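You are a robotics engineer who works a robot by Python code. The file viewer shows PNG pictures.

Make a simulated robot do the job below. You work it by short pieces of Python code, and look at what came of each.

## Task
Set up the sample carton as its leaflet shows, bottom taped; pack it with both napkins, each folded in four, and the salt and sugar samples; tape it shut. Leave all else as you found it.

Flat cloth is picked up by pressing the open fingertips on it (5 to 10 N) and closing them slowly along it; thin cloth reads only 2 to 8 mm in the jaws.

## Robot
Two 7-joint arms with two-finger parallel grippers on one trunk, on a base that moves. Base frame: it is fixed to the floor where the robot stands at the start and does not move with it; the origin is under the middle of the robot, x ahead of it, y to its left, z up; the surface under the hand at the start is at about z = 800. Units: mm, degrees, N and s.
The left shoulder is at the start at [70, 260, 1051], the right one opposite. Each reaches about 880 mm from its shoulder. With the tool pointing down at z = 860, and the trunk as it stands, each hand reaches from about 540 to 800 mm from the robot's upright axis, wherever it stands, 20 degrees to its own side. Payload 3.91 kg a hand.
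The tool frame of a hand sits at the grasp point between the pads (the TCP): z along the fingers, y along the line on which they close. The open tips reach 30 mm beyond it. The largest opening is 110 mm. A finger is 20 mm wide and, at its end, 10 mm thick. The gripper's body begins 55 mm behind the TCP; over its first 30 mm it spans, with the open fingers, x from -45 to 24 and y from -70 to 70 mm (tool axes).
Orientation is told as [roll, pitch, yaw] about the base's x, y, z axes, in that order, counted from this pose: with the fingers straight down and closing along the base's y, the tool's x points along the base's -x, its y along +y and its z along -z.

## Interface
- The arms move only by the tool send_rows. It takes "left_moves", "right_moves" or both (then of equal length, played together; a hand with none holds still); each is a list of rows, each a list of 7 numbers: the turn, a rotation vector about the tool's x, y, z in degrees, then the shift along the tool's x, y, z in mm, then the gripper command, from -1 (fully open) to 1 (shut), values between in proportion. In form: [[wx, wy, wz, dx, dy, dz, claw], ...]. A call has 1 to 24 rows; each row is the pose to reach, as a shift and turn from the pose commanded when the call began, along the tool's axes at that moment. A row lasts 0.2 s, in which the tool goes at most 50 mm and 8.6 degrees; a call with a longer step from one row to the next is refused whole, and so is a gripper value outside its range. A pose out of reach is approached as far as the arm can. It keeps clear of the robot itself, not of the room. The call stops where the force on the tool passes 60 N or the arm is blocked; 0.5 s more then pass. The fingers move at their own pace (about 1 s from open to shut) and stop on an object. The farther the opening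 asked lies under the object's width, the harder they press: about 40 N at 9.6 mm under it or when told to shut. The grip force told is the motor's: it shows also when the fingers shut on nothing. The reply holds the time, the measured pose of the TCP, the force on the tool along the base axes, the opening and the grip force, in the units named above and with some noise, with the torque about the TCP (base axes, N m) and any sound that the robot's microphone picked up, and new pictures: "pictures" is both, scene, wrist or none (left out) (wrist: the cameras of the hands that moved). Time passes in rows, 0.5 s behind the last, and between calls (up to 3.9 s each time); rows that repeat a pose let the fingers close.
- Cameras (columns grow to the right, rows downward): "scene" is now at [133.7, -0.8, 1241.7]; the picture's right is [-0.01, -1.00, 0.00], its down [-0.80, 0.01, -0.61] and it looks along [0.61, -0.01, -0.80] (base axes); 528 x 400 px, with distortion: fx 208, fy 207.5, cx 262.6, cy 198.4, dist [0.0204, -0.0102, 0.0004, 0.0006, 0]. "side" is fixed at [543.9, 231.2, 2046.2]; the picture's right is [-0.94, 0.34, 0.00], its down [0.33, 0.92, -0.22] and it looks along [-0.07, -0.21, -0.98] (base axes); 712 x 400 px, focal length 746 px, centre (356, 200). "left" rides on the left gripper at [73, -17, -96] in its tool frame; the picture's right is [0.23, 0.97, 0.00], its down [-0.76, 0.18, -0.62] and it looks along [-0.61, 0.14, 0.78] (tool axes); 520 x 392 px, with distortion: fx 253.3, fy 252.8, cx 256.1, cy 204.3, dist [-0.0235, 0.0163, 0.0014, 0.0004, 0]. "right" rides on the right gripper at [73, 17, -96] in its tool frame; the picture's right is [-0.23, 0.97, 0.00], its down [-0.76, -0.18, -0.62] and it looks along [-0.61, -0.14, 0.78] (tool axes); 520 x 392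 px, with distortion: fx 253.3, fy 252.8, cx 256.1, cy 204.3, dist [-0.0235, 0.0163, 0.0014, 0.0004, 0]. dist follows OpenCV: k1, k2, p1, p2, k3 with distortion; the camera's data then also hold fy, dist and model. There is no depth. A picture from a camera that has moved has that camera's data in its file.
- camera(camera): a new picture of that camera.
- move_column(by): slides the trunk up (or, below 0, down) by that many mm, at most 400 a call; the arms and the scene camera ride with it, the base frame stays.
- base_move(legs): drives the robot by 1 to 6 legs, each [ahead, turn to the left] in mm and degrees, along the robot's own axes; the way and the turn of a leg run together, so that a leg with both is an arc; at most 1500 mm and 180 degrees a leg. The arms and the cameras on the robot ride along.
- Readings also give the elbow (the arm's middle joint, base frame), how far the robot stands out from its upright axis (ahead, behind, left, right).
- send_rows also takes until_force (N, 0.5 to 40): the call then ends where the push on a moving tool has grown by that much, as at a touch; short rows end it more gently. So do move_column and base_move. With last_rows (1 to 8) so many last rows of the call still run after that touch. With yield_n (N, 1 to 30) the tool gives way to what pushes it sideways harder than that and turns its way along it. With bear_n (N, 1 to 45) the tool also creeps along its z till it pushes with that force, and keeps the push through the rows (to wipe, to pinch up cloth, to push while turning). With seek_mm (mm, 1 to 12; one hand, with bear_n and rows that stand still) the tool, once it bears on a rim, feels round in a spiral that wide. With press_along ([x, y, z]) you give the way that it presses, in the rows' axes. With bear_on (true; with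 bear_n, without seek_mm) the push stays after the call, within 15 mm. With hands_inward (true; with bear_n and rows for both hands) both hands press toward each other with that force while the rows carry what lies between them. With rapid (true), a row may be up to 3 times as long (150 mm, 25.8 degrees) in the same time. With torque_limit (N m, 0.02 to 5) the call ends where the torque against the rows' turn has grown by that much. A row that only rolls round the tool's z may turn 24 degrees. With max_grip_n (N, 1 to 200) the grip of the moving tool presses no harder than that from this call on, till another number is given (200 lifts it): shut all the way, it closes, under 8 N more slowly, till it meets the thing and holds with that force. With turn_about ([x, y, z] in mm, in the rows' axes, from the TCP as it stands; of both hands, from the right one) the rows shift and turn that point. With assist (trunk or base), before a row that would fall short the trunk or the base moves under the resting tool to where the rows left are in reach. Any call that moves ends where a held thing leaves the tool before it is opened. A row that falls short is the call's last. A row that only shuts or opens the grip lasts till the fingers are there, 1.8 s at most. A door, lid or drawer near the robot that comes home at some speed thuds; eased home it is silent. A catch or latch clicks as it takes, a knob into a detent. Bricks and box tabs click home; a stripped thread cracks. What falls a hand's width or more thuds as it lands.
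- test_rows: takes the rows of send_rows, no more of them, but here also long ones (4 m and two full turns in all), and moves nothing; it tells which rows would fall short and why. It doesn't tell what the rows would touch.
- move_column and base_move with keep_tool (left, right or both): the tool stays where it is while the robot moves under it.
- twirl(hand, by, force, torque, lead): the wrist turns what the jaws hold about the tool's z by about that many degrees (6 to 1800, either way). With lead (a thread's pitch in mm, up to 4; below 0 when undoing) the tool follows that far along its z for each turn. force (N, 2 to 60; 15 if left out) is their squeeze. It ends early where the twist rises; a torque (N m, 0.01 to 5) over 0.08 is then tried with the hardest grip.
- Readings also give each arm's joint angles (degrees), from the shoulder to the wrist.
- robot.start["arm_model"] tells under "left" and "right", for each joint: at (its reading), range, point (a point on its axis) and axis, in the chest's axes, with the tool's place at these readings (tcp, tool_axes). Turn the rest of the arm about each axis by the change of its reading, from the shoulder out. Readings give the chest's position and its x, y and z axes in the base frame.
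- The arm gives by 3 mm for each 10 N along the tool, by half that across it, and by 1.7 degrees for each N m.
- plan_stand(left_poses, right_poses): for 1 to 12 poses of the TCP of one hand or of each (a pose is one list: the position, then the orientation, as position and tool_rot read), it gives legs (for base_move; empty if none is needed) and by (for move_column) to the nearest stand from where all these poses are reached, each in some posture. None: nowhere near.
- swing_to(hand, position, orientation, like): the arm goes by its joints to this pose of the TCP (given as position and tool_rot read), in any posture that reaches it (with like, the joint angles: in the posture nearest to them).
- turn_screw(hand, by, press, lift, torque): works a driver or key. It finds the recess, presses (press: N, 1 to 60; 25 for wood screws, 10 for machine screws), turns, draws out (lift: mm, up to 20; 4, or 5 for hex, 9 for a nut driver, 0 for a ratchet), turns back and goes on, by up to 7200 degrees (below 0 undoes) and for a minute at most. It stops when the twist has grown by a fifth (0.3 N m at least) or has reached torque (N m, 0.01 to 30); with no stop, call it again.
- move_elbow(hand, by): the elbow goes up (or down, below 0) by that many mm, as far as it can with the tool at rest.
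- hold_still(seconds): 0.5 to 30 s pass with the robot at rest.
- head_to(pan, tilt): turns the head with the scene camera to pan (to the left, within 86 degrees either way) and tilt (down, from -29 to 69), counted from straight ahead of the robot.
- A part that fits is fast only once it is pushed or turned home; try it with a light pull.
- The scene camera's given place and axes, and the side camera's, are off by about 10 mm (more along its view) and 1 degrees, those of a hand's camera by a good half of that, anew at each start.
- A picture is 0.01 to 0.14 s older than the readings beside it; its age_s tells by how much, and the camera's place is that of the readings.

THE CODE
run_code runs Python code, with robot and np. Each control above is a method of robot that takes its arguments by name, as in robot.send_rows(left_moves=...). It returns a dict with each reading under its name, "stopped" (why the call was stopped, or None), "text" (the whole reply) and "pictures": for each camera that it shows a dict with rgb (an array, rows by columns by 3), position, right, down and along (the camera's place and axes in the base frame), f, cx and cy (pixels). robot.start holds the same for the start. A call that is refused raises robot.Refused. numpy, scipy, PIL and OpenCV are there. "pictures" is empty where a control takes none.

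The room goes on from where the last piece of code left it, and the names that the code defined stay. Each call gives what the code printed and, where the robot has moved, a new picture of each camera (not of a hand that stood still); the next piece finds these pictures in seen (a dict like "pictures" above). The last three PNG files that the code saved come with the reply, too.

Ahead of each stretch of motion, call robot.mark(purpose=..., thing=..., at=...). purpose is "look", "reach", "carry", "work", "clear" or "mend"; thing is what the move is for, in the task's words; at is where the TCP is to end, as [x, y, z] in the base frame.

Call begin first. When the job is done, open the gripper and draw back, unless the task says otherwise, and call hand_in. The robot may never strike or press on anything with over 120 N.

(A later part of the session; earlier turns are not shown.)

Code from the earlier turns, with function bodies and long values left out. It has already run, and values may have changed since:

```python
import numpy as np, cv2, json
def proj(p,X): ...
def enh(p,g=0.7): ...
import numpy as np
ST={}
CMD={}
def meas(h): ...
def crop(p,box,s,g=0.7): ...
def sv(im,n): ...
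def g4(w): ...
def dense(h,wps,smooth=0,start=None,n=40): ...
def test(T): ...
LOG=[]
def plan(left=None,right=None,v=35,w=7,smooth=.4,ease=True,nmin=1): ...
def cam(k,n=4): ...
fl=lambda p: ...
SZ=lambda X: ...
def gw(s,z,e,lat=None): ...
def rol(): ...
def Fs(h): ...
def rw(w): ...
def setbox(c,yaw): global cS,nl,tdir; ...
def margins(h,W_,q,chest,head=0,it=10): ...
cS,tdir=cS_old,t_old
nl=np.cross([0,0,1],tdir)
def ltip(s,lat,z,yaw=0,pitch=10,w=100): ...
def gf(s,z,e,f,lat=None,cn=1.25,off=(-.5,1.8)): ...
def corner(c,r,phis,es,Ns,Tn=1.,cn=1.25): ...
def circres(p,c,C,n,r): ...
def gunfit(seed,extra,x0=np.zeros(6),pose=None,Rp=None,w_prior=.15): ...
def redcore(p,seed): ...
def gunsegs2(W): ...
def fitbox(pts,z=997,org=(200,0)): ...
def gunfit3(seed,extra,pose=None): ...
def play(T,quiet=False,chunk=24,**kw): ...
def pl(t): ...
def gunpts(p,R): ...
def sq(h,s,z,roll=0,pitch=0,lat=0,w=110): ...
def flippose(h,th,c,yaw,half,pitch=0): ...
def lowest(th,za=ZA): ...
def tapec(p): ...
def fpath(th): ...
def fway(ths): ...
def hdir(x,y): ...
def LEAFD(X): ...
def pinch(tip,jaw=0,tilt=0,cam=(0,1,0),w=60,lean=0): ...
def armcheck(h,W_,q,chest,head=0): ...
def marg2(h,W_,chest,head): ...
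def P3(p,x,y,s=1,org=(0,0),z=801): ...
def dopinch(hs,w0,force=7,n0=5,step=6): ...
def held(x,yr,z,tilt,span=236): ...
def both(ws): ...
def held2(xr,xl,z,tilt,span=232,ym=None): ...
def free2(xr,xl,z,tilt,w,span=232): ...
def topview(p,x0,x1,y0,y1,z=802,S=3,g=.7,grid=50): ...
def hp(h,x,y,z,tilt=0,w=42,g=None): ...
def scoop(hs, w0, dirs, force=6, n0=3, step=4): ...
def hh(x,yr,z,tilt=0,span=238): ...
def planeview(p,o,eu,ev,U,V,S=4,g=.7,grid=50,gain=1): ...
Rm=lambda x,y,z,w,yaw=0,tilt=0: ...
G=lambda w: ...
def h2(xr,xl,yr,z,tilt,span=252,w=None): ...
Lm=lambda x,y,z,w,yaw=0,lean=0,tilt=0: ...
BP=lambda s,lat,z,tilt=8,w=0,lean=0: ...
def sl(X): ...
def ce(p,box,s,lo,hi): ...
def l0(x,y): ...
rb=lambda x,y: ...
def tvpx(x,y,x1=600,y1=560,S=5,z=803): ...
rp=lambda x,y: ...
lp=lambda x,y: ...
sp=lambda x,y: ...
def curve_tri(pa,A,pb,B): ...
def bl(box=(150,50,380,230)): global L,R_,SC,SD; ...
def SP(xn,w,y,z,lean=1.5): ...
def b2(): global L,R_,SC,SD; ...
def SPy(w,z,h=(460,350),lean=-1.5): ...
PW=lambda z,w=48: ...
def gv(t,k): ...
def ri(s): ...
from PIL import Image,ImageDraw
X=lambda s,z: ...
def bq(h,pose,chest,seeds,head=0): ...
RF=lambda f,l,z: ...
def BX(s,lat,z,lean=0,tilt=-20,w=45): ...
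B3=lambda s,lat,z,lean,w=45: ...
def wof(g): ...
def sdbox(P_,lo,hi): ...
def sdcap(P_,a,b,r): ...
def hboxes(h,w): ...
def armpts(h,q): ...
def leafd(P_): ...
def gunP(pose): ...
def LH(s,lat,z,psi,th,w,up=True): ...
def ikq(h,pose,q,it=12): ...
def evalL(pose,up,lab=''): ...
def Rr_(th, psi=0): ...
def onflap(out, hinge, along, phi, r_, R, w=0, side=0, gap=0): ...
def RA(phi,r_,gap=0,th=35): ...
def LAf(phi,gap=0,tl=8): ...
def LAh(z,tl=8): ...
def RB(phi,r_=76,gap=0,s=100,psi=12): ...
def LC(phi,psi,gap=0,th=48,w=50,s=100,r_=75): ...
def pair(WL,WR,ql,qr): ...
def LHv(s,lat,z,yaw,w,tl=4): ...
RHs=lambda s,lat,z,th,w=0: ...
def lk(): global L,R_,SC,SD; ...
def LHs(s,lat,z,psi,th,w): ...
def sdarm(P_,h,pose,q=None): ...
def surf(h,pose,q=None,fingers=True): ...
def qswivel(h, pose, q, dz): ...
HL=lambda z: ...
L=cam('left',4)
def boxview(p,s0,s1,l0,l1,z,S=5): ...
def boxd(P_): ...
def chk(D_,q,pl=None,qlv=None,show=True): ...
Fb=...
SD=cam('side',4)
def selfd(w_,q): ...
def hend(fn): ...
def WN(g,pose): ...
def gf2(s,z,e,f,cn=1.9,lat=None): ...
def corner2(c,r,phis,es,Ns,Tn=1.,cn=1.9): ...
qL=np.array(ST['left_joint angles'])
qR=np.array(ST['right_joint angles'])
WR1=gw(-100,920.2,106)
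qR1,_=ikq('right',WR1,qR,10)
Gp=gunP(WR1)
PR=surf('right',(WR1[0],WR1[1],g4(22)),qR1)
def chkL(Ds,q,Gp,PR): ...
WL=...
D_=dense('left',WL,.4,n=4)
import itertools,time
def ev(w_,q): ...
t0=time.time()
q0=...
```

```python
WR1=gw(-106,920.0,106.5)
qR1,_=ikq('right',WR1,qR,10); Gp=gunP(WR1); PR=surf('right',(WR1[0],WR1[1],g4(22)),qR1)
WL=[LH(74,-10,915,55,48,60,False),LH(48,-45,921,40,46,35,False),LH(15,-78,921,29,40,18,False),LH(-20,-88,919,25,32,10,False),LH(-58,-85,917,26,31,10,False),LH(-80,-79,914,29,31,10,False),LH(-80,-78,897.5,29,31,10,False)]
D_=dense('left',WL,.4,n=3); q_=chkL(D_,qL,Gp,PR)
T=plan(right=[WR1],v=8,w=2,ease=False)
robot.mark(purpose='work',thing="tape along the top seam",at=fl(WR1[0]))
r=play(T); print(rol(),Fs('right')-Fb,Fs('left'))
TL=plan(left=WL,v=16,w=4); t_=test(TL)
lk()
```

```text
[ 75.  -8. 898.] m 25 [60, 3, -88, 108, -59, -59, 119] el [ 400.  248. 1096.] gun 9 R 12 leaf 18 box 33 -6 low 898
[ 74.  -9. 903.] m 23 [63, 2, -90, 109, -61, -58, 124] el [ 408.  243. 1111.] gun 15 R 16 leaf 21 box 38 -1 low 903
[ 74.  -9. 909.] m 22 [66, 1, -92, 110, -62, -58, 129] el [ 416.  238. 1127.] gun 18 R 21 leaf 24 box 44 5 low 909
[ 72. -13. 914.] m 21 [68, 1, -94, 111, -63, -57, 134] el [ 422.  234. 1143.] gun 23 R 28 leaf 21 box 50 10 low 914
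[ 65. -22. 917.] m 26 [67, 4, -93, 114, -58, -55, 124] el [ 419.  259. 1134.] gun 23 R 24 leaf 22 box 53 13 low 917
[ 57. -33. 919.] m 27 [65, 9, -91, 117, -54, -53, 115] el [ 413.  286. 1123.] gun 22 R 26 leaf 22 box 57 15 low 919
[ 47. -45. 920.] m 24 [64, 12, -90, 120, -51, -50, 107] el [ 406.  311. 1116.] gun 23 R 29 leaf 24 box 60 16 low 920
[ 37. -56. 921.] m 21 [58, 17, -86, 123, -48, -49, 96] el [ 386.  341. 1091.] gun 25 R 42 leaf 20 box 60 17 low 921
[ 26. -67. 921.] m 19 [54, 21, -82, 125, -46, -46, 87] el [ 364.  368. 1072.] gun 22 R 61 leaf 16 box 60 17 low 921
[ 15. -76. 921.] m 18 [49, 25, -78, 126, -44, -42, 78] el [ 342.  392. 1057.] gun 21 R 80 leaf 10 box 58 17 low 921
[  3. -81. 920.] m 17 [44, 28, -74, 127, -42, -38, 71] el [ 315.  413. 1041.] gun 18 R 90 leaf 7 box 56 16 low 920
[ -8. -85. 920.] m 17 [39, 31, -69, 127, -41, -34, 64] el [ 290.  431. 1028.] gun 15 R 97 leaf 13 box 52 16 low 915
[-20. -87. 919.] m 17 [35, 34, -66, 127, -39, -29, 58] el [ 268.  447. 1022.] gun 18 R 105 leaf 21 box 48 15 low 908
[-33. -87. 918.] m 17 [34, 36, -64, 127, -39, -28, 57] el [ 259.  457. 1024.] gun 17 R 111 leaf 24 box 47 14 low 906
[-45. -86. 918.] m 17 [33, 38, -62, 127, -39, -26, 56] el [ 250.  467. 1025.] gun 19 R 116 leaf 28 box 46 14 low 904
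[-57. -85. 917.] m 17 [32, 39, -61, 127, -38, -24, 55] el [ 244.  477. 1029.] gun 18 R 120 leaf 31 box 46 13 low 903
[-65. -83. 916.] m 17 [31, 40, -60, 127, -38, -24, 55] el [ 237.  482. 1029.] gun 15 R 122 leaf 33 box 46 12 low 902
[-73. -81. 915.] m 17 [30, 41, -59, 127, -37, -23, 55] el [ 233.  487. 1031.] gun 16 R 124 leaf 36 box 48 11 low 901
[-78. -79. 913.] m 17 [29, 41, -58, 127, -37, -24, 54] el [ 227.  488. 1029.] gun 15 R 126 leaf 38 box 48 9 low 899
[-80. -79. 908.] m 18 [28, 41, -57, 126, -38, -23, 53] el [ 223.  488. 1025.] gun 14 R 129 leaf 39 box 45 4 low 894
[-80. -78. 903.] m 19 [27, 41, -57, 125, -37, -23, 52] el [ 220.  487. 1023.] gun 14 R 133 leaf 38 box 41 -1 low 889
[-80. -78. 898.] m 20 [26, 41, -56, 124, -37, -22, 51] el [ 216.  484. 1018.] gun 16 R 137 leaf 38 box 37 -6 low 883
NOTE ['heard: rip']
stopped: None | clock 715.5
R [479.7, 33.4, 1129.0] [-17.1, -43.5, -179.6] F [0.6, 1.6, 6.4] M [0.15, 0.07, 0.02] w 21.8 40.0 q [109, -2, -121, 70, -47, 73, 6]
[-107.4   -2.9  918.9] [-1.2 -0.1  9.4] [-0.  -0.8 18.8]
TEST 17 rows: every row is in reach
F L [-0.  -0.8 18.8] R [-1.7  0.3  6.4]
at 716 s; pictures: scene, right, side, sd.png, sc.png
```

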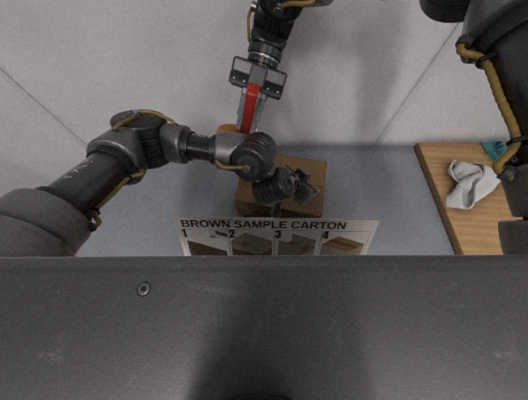

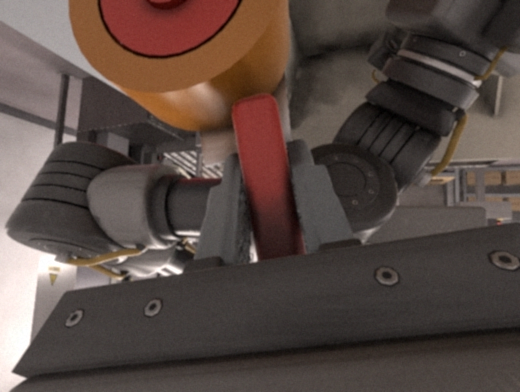

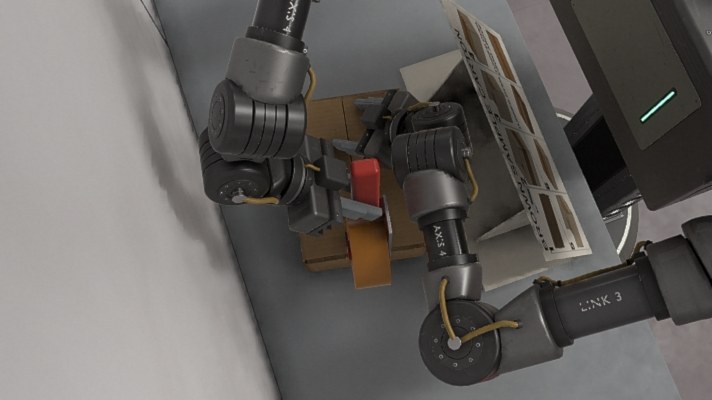

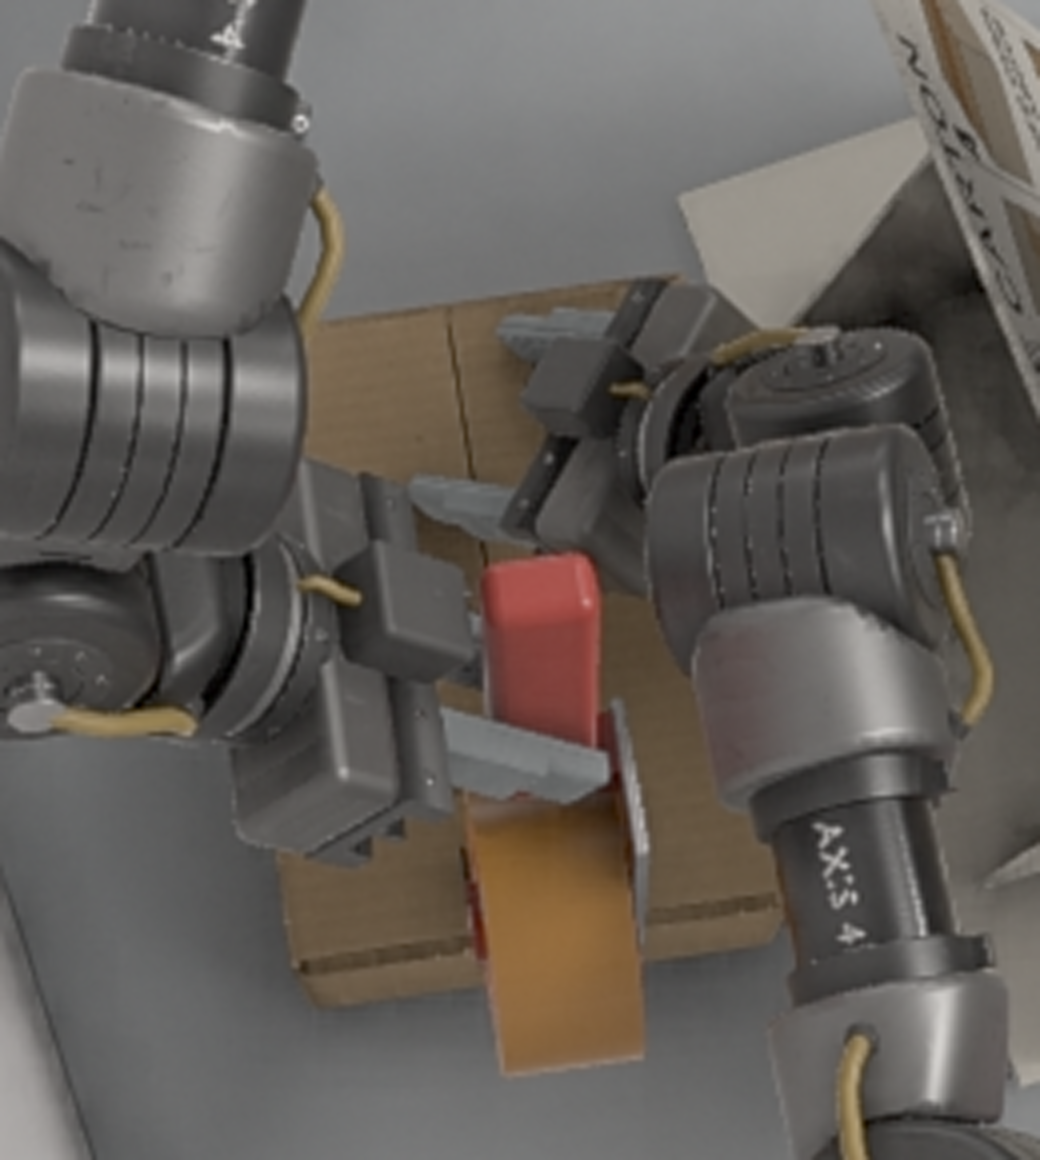

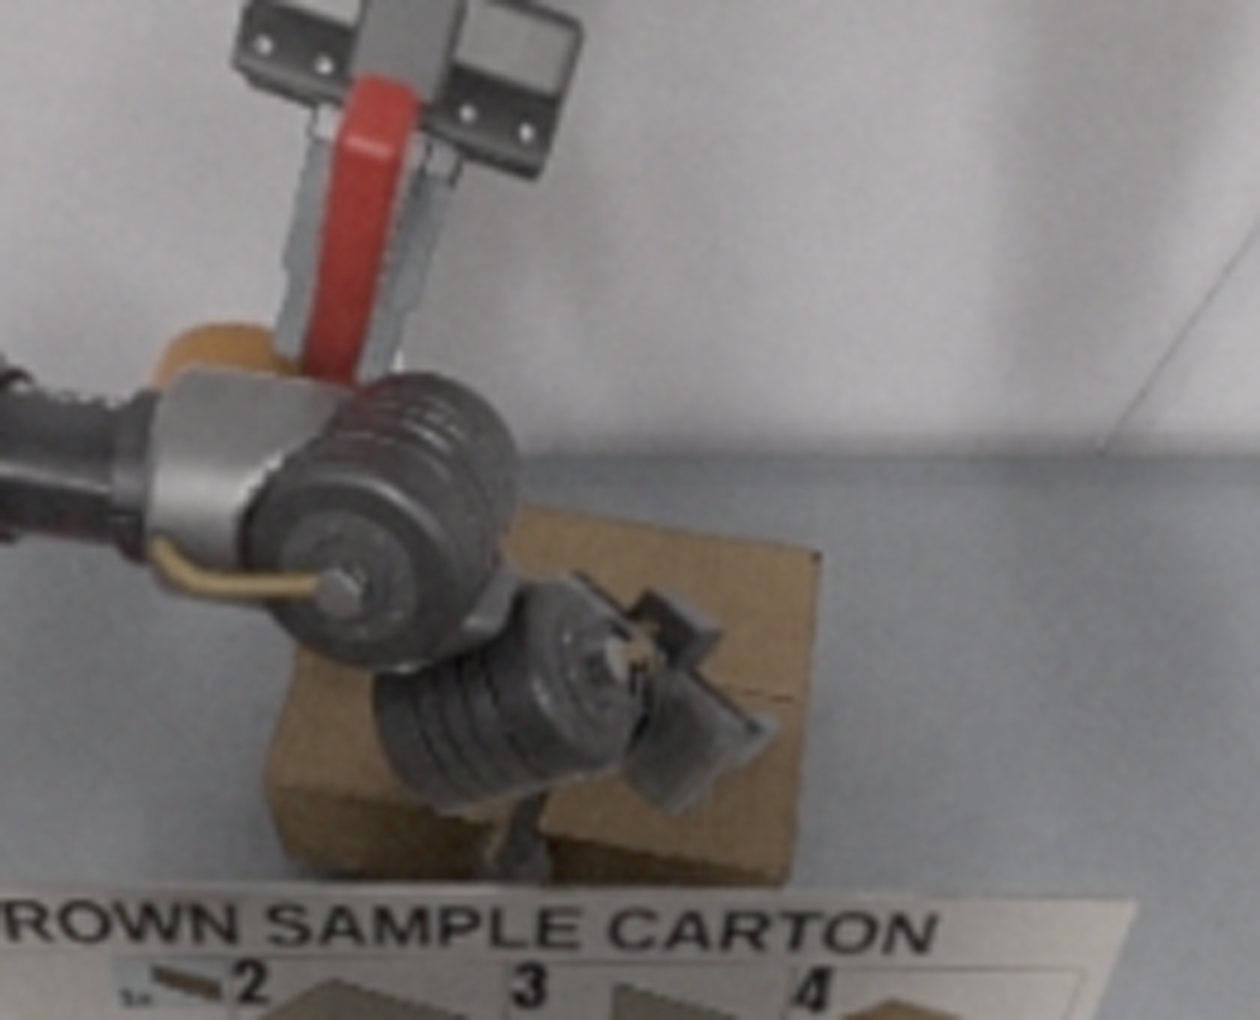

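```python
WL=[LH(74,-10,915,55,48,60,False),LH(48,-45,921,40,47,35,False),LH(15,-74,921,31,47,18,False),LH(-20,-87,919,26,47,10,False),LH(-58,-87,917,27,46,10,False),LH(-82,-82,914,29,45,10,False),LH(-82,-81,897.5,29,45,10,False)]
D_=dense('left',WL,.4,n=3); q_=chkL(D_,qL,Gp,PR)
PLn2=WL[-1]; qL2=q_
qq=chk([gw(s,920,e) for s,e in((-106,106.5),(-80,105),(-50,103),(0,100),(50,92),(90,81),(124,72))],qR1,PLn2,qL2)
```

```text
[ 75.  -8. 898.] m 25 [60, 3, -88, 108, -59, -59, 119] el [ 400.  248. 1096.] gun 9 R 12 leaf 18 box 33 -6 low 898
[ 74.  -9. 903.] m 23 [63, 2, -90, 109, -61, -58, 124] el [ 408.  243. 1111.] gun 15 R 16 leaf 21 box 38 -1 low 903
[ 74.  -9. 909.] m 22 [66, 1, -92, 110, -62, -58, 129] el [ 416.  238. 1127.] gun 18 R 21 leaf 24 box 44 5 low 909
[ 72. -13. 914.] m 21 [68, 1, -94, 111, -63, -57, 134] el [ 422.  234. 1143.] gun 23 R 28 leaf 21 box 50 10 low 914
[ 65. -22. 917.] m 26 [68, 4, -94, 114, -58, -55, 126] el [ 421.  257. 1139.] gun 23 R 25 leaf 22 box 53 13 low 917
[ 57. -33. 919.] m 27 [67, 8, -93, 117, -55, -52, 118] el [ 418.  282. 1134.] gun 23 R 27 leaf 22 box 58 15 low 919
[ 48. -44. 920.] m 24 [65, 12, -91, 120, -52, -50, 109] el [ 411.  306. 1124.] gun 23 R 28 leaf 24 box 61 17 low 921
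[ 37. -55. 921.] m 22 [65, 14, -91, 122, -51, -48, 106] el [ 408.  323. 1124.] gun 25 R 33 leaf 22 box 64 17 low 921
[ 26. -64. 921.] m 20 [64, 17, -91, 124, -50, -45, 102] el [ 403.  341. 1123.] gun 22 R 41 leaf 22 box 67 17 low 921
[ 15. -73. 921.] m 19 [63, 20, -90, 125, -49, -43, 98] el [ 396.  359. 1119.] gun 20 R 50 leaf 23 box 69 17 low 921
[  3. -78. 920.] m 17 [63, 22, -90, 127, -49, -41, 95] el [ 391.  375. 1120.] gun 17 R 60 leaf 24 box 69 16 low 920
[ -8. -83. 920.] m 16 [62, 25, -88, 128, -49, -39, 92] el [ 383.  390. 1117.] gun 14 R 70 leaf 26 box 68 16 low 920
[-20. -86. 919.] m 16 [62, 27, -88, 128, -48, -36, 89] el [ 377.  405. 1118.] gun 11 R 75 leaf 27 box 68 15 low 919
[-33. -87. 918.] m 15 [60, 30, -86, 129, -48, -36, 87] el [ 367.  420. 1115.] gun 9 R 79 leaf 28 box 67 14 low 918
[-45. -87. 918.] m 15 [59, 32, -85, 129, -47, -35, 85] el [ 357.  435. 1112.] gun 13 R 84 leaf 30 box 65 14 low 918
[-57. -87. 917.] m 14 [58, 34, -84, 130, -46, -34, 83] el [ 349.  448. 1113.] gun 18 R 89 leaf 32 box 64 13 low 917
[-66. -85. 916.] m 14 [57, 36, -83, 130, -46, -33, 82] el [ 340.  457. 1110.] gun 17 R 95 leaf 31 box 63 12 low 916
[-74. -84. 915.] m 14 [55, 37, -81, 130, -46, -33, 80] el [ 332.  465. 1107.] gun 12 R 100 leaf 32 box 63 11 low 915
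[-80. -82. 913.] m 14 [54, 39, -80, 130, -45, -32, 79] el [ 324.  471. 1102.] gun 10 R 104 leaf 32 box 62 9 low 913
[-82. -82. 908.] m 15 [53, 39, -80, 129, -45, -32, 77] el [ 321.  473. 1100.] gun 8 R 106 leaf 32 box 58 4 low 908
[-82. -81. 903.] m 16 [52, 39, -79, 128, -45, -32, 76] el [ 316.  473. 1093.] gun 7 R 110 leaf 30 box 53 -1 low 903
[-82. -81. 898.] m 16 [50, 39, -78, 128, -44, -32, 74] el [ 312.  472. 1087.] gun 8 R 113 leaf 30 box 48 -6 low 898
[-106.   -4.  920.] m 21 [109, -2, -119, 70, -52, 73, 3] gun-L 8 R-L 113 box 3 low 907 xmax 659 leaf 173
[-80.  -4. 920.] m 27 [108, 4, -116, 76, -54, 69, 1] gun-L 9 R-L 123 box 3 low 907 xmax 652 leaf 167
[-50.  -4. 920.] m 28 [108, 11, -114, 83, -56, 66, -1] gun-L 31 R-L 140 box 3 low 907 xmax 644 leaf 161
[ -0.  -4. 920.] m 27 [108, 21, -114, 91, -57, 63, -5] gun-L 58 R-L 175 box 3 low 907 xmax 631 leaf 149
[ 50.  -4. 920.] m 25 [107, 34, -114, 99, -59, 61, -16] gun-L 112 R-L 229 box 3 low 907 xmax 613 leaf 135
[ 90.  -4. 920.] m 22 [106, 46, -117, 100, -62, 63, -33] gun-L 151 R-L 286 box 3 low 907 xmax 594 leaf 120
[124.  -4. 920.] m 19 [106, 52, -124, 96, -65, 68, -53] gun-L 183 R-L 336 box 2 low 906 xmax 580 leaf 117
at 716 s; pictures: none, as the robot has not moved
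```

```python
WL=[LH(74,-10,915,55,48,60,False),LH(48,-45,921,40,47,35,False),LH(15,-75,921,31,47,18,False),LH(-20,-90,919,28,47,10,False),LH(-58,-88,917,29,46,10,False),LH(-82,-83,914,31,45,10,False),LH(-82,-82,897.5,31,45,10,False)]
D_=dense('left',WL,.4,n=2); q_=chkL(D_,qL,Gp,PR); PLn2=WL[-1]; qL2=q_
TL=plan(left=WL,v=15,w=4); t_=test(TL)
if 'every row' in t_['text']:
    robot.mark(purpose='reach',thing="left hand off the seam, to hold the carton by its near corner",at=fl(WL[-1][0]))
    r=play(TL); print(rol(),Fs('right')-Fb,Fs('left'))
    lk(); sv(crop(L,(200,0,520,300),4),'l.png')
```

```text
Traceback (most recent call last):
  File "code327", line 2, in <module>
    D_=dense('left',WL,.4,n=2); q_=chkL(D_,qL,Gp,PR); PLn2=WL[-1]; qL2=q_
  File "code9", line 19, in dense
    t=(i+k)/(2*k); Q[c+i]=(1-t)**2*P[c-k]+2*t*(1-t)*P[c]+t*t*P[c+k]
      ~~~~~^^~~~~
ZeroDivisionError: division by zero
at 716 s; pictures: none, as the robot has not moved
```

```python
D_=dense('left',WL,.4,n=3); q_=chkL(D_,qL,Gp,PR); PLn2=WL[-1]; qL2=q_
TL=plan(left=WL,v=15,w=4); t_=test(TL)
if 'every row' in t_['text']:
    robot.mark(purpose='reach',thing="left hand off the seam, to hold the carton by its near corner",at=fl(WL[-1][0]))
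    r=play(TL); print(rol(),Fs('right')-Fb,Fs('left'))
    lk(); sv(crop(L,(200,0,520,300),4),'l.png')
```

```text
[ 75.  -8. 898.] m 25 [60, 3, -88, 108, -59, -59, 119] el [ 400.  248. 1096.] gun 9 R 12 leaf 18 box 33 -6 low 898
[ 74.  -9. 903.] m 23 [63, 2, -90, 109, -61, -58, 124] el [ 408.  243. 1111.] gun 15 R 16 leaf 21 box 38 -1 low 903
[ 74.  -9. 909.] m 22 [66, 1, -92, 110, -62, -58, 129] el [ 416.  238. 1127.] gun 18 R 21 leaf 24 box 44 5 low 909
[ 72. -13. 914.] m 21 [68, 1, -94, 111, -63, -57, 134] el [ 422.  234. 1143.] gun 23 R 28 leaf 21 box 50 10 low 914
[ 65. -22. 917.] m 26 [68, 4, -94, 114, -58, -55, 126] el [ 421.  257. 1139.] gun 23 R 25 leaf 22 box 53 13 low 917
[ 57. -33. 919.] m 27 [67, 8, -93, 117, -55, -52, 118] el [ 418.  282. 1134.] gun 23 R 27 leaf 22 box 58 15 low 919
[ 48. -45. 920.] m 24 [65, 12, -91, 120, -52, -50, 110] el [ 411.  306. 1124.] gun 23 R 28 leaf 23 box 61 17 low 921
[ 37. -55. 921.] m 22 [65, 14, -91, 122, -51, -48, 106] el [ 408.  323. 1124.] gun 25 R 34 leaf 22 box 65 17 low 921
[ 26. -65. 921.] m 20 [64, 17, -91, 124, -50, -45, 102] el [ 403.  341. 1123.] gun 23 R 42 leaf 21 box 67 17 low 921
[ 15. -74. 921.] m 18 [63, 20, -90, 126, -50, -43, 98] el [ 396.  359. 1119.] gun 20 R 51 leaf 22 box 69 17 low 921
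[  3. -80. 920.] m 17 [63, 22, -90, 127, -49, -42, 96] el [ 391.  374. 1119.] gun 19 R 61 leaf 21 box 69 16 low 920
[ -8. -85. 920.] m 16 [62, 24, -88, 128, -49, -41, 94] el [ 383.  389. 1116.] gun 17 R 72 leaf 21 box 68 16 low 920
[-20. -89. 919.] m 15 [61, 27, -88, 129, -48, -39, 91] el [ 377.  403. 1117.] gun 14 R 79 leaf 22 box 68 15 low 919
[-33. -89. 918.] m 14 [60, 29, -87, 130, -48, -38, 89] el [ 367.  418. 1113.] gun 13 R 83 leaf 23 box 67 14 low 918
[-45. -89. 918.] m 14 [59, 32, -86, 130, -47, -37, 87] el [ 359.  433. 1113.] gun 17 R 87 leaf 25 box 65 14 low 918
[-57. -88. 917.] m 13 [58, 34, -84, 131, -46, -36, 85] el [ 349.  446. 1110.] gun 21 R 92 leaf 27 box 64 13 low 917
[-66. -86. 916.] m 13 [56, 36, -83, 131, -46, -36, 83] el [ 340.  456. 1107.] gun 19 R 98 leaf 27 box 64 12 low 916
[-74. -85. 915.] m 13 [55, 37, -81, 131, -46, -35, 82] el [ 331.  464. 1104.] gun 15 R 103 leaf 26 box 63 11 low 915
[-80. -83. 913.] m 13 [53, 38, -80, 131, -45, -35, 80] el [ 323.  470. 1100.] gun 13 R 106 leaf 26 box 62 9 low 913
[-82. -83. 908.] m 14 [53, 39, -80, 130, -44, -35, 79] el [ 320.  472. 1097.] gun 11 R 109 leaf 25 box 58 4 low 908
[-82. -82. 903.] m 15 [51, 39, -79, 129, -44, -35, 77] el [ 315.  472. 1090.] gun 10 R 112 leaf 23 box 53 -1 low 903
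[-82. -82. 898.] m 16 [49, 39, -78, 128, -44, -35, 76] el [ 310.  471. 1084.] gun 11 R 115 leaf 22 box 48 -6 low 898
TEST 18 rows: every row is in reach
stopped: None | clock 719.6
L [388.2, 52.6, 932.3] [0.3, -46.0, -70.5] F [1.4, 0.0, 21.0] M [-0.25, 0.08, -0.1] w 10.2 0.0 q [59, 40, -91, 129, -33, -34, 76]
[-106.7   -2.7  918.9] [-0.7  0.1 10.7] [-0.3  1.4 21. ]
F L [-0.3  1.4 21. ] R [-1.2  0.5  7.7]
at 720 s; pictures: scene, left, side, sd.png, sc.png, l.png
```

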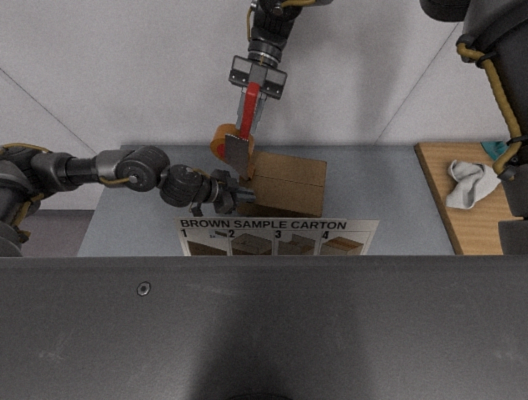

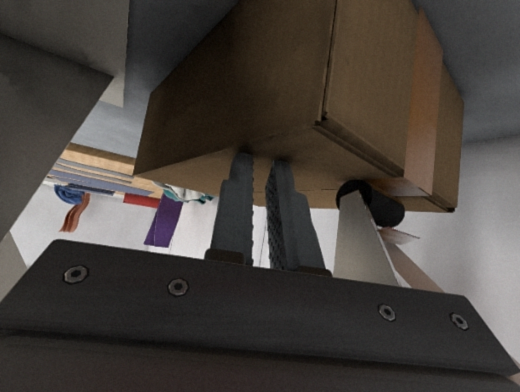

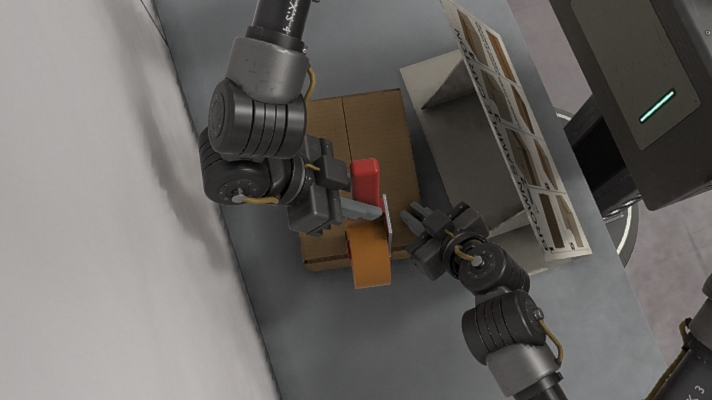

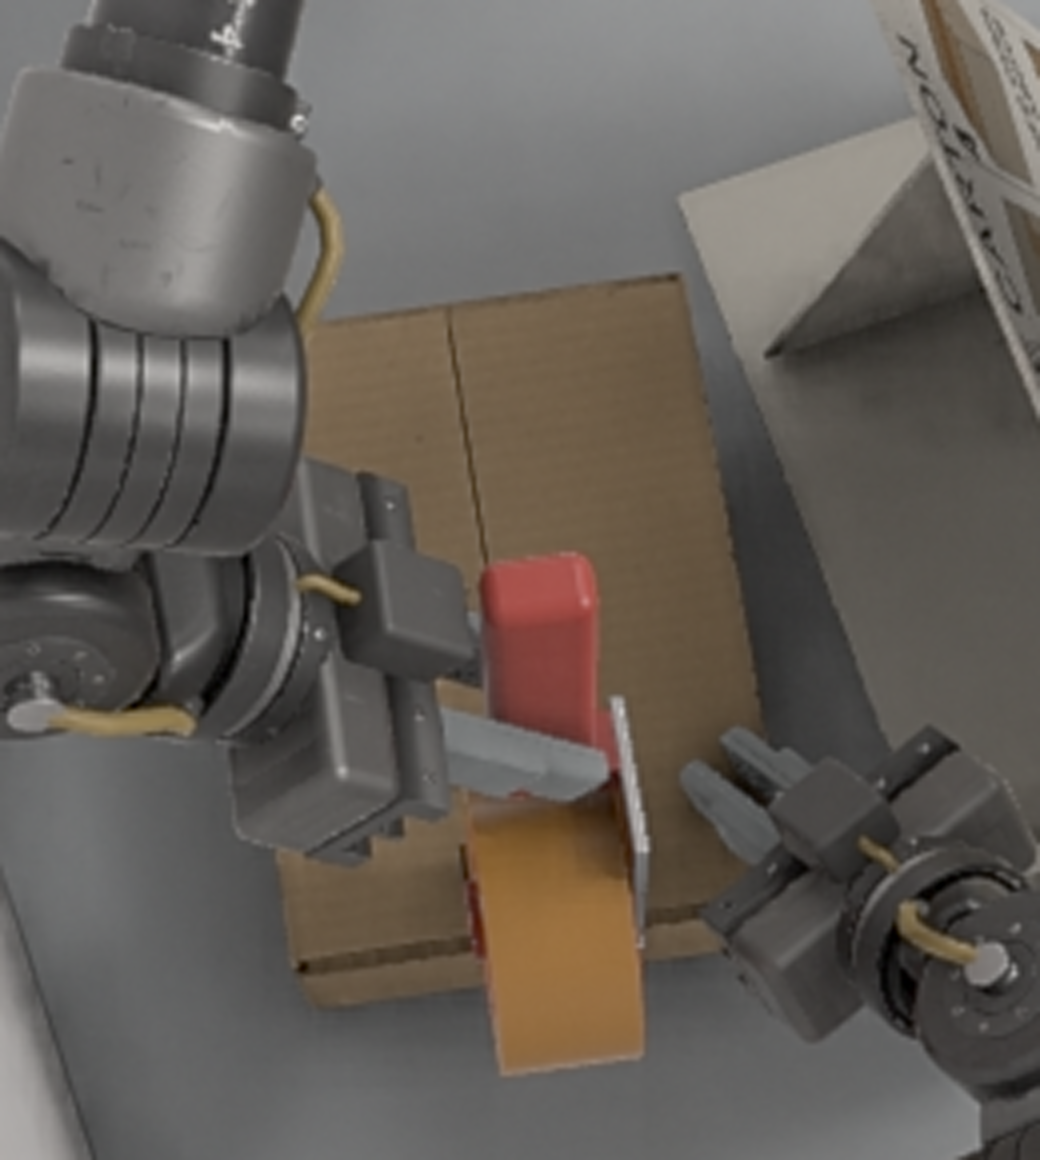

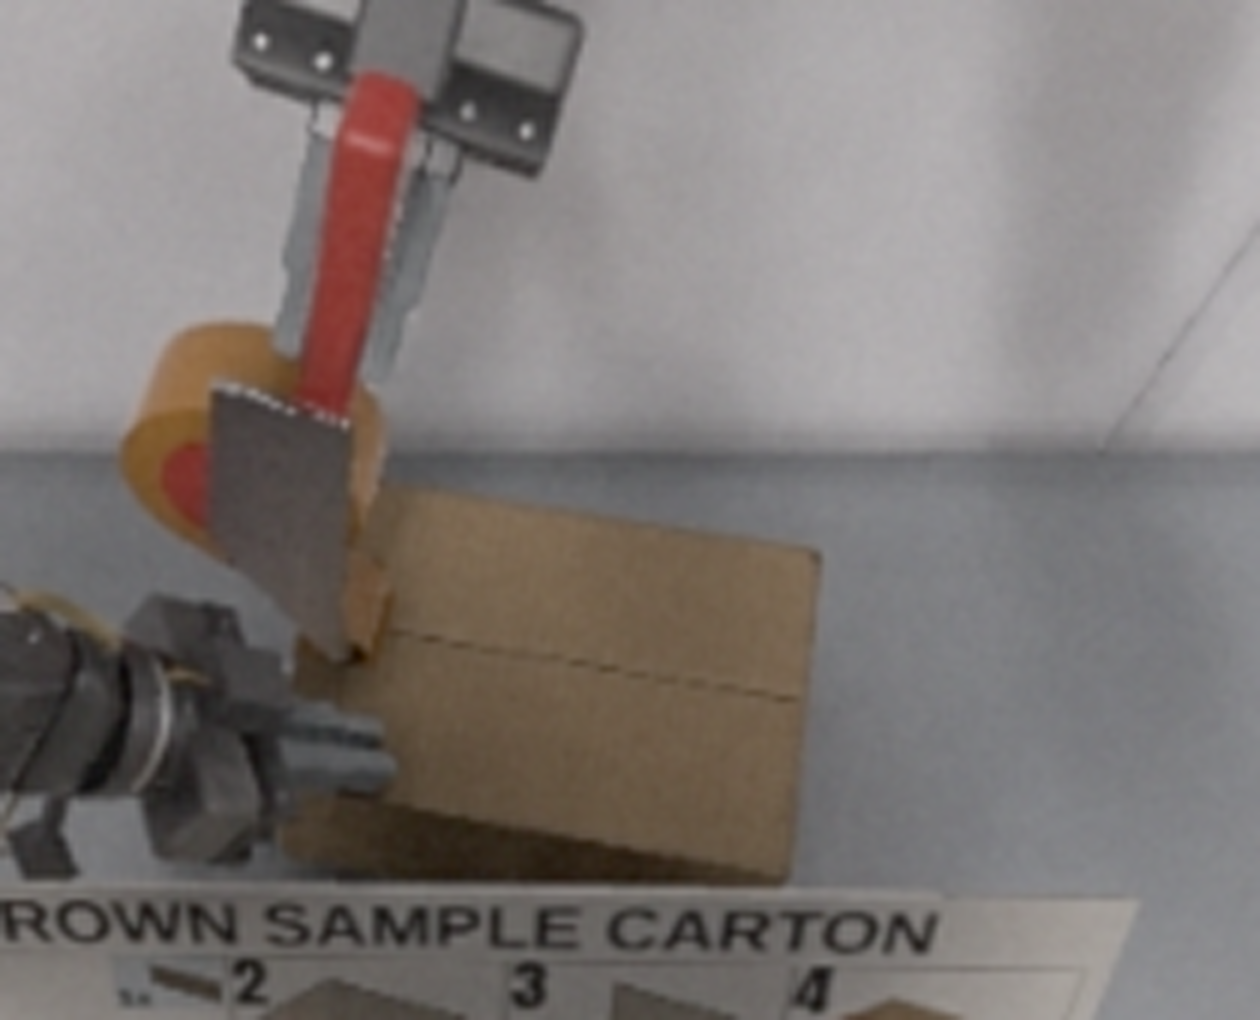

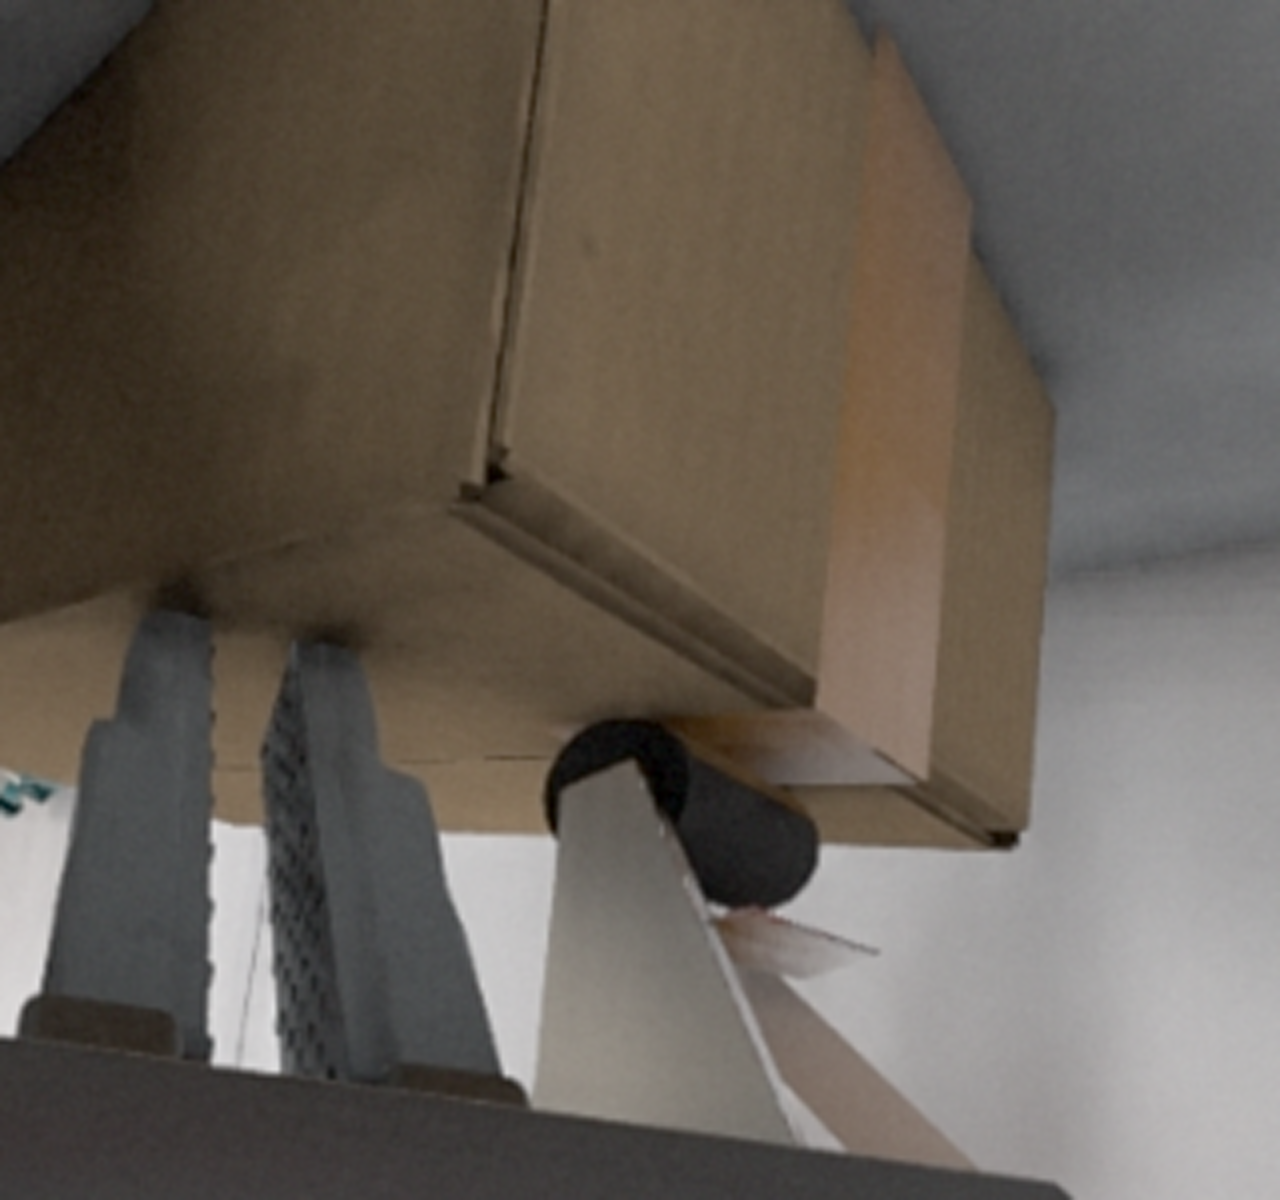

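```python
L=cam('left',8)
def wallview(p,s,l0,l1,z0,z1,S=8,g=.7):
    ls=np.arange(l0,l1,1/S); zs=np.arange(z1,z0,-1/S); Lg,Zg=np.meshgrid(ls,zs); Pw=cS+s*tdir+Lg.reshape(-1,1)*nl+Zg.reshape(-1,1)*np.array([0,0,1.])
    uv=proj(p,Pw).reshape(*Lg.shape,2).astype(np.float32)
    im=Image.fromarray(np.clip(cv2.remap(enh(p,g).astype(np.float32),uv[...,0],uv[...,1],cv2.INTER_CUBIC),0,255).astype(np.uint8)); d=ImageDraw.Draw(im)
    for l in range(int(np.ceil(l0/20))*20,int(l1)+1,20):
        d.text(((l-l0)*S+2,2),str(l),fill='yellow')
        for z in range(int(np.ceil(z0/20))*20,int(z1)+1,20):
            u,v=(l-l0)*S,(z1-z)*S; d.line([u-3,v,u+3,v],fill='cyan'); d.line([u,v-3,u,v+3],fill='cyan')
    for z in range(int(np.ceil(z0/20))*20,int(z1)+1,20): d.text((2,(z1-z)*S-10),str(z),fill='yellow')
    return np.array(im)
sv(wallview(L,-131.5,-110,110,790,925,6),'a.png')
sv(crop(L,(360,0,480,230),7)[::-1,::-1].copy(),'l.png')
SC=cam('scene',8); sv(boxview(SC,-150,150,-110,110,904,4),'tv.png')
```

```text
at 720 s; pictures: a.png, l.png, tv.png
```

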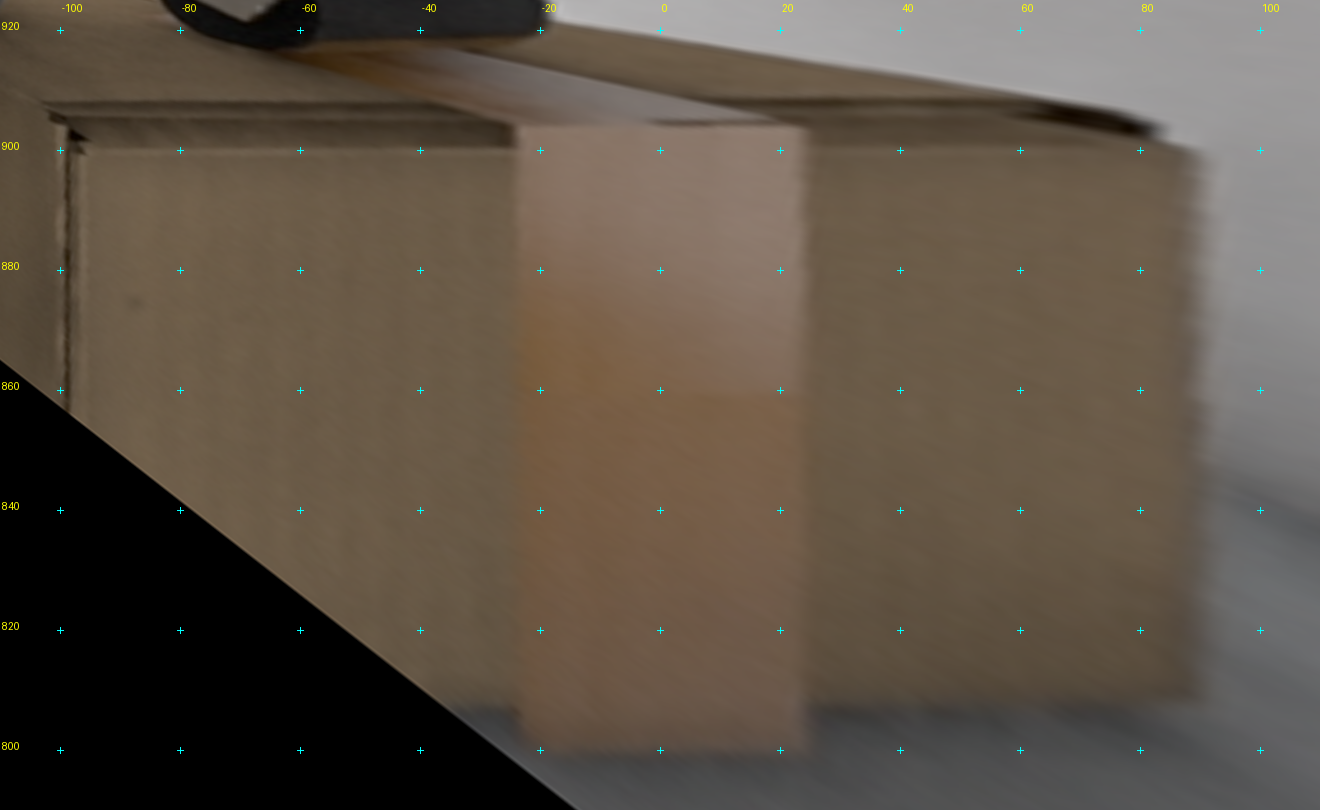

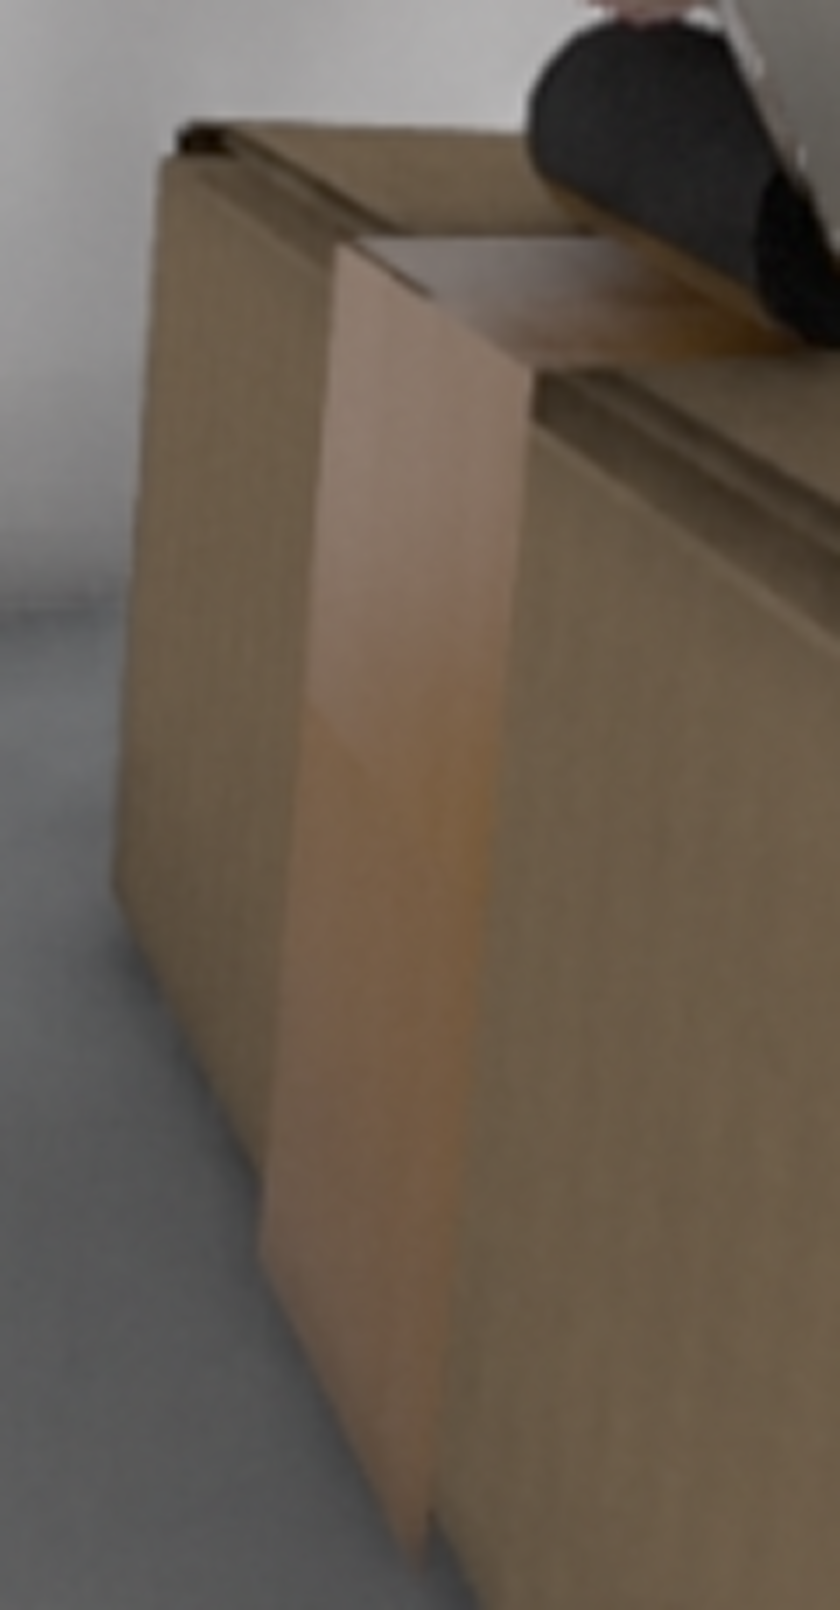

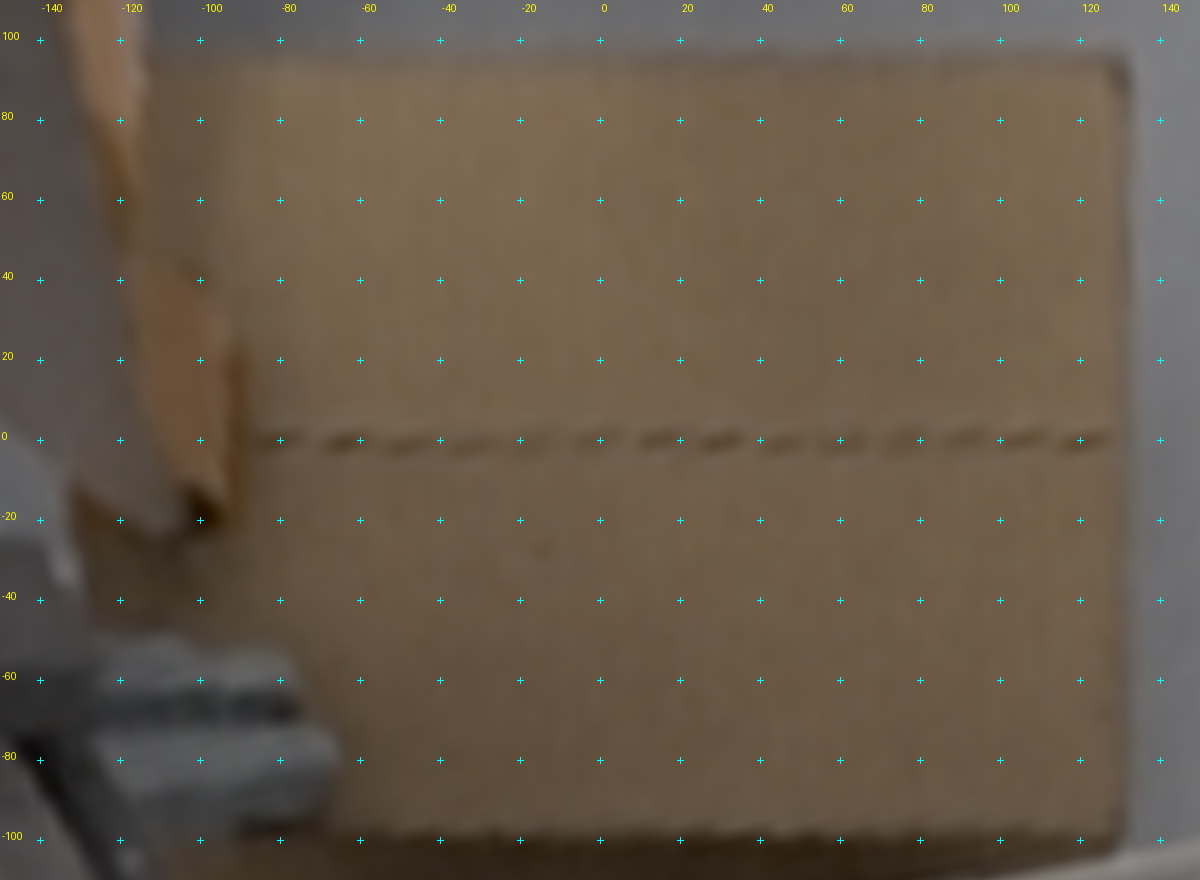

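```python
for i in (90,91,92,93): print([l for l in LOG[i].split('\n') if l.startswith('right_wrist') or l.startswith('right_pos')])
LAT=-3.0
Wb=[gw(-50,920.2,103),gw(0,920.2,100),gw(50,919.6,92),gw(90,918.6,81),gw(122,917.7,72)]
T=plan(right=Wb,v=15,w=3); t_=test(T)
if 'every row' in t_['text']:
    robot.mark(purpose='work',thing="tape along the top seam",at=fl(Wb[-1][0]))
    r=play(T); print(rol(),Fs('right')-Fb,Fs('left'))
    lk(); sv(crop(L,(0,0,520,300),2.5)[::-1,::-1].copy(),'l.png')
```

```text
['right_position: [480.1, 49.3, 1219.2]', 'right_wrist_force: [0.6, 0.2, -0.8]']
['right_position: [439.1, -135.0, 1213.1]', 'right_wrist_force: [0.8, 0.4, 5.4]']
['right_position: [399.4, -312.5, 1172.5]', 'right_wrist_force: [0.2, -0.8, 5.5]']
['right_position: [390.0, -351.3, 1090.4]', 'right_wrist_force: [-2.4, -11.3, 16.7]']
TEST 25 rows: every row is in reach
NOTE ['heard: rip, rip']
NOTE ['heard: rip, rip']
stopped: None | clock 725.4
R [413.3, -305.8, 1082.9] [-57.0, -28.4, -155.1] F [0.3, 0.4, 3.6] M [0.56, -0.05, 0.02] w 21.8 40.1 q [107, 51, -127, 96, -61, 69, -52]
[119.8  -1.9 919.8] [ 0.  -0.2  6.6] [-0.8  1.5 21.1]
F L [-0.8  1.5 21.1] R [-0.5  0.2  3.6]
at 725 s; pictures: scene, right, side, sd.png, sc.png, l.png
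```

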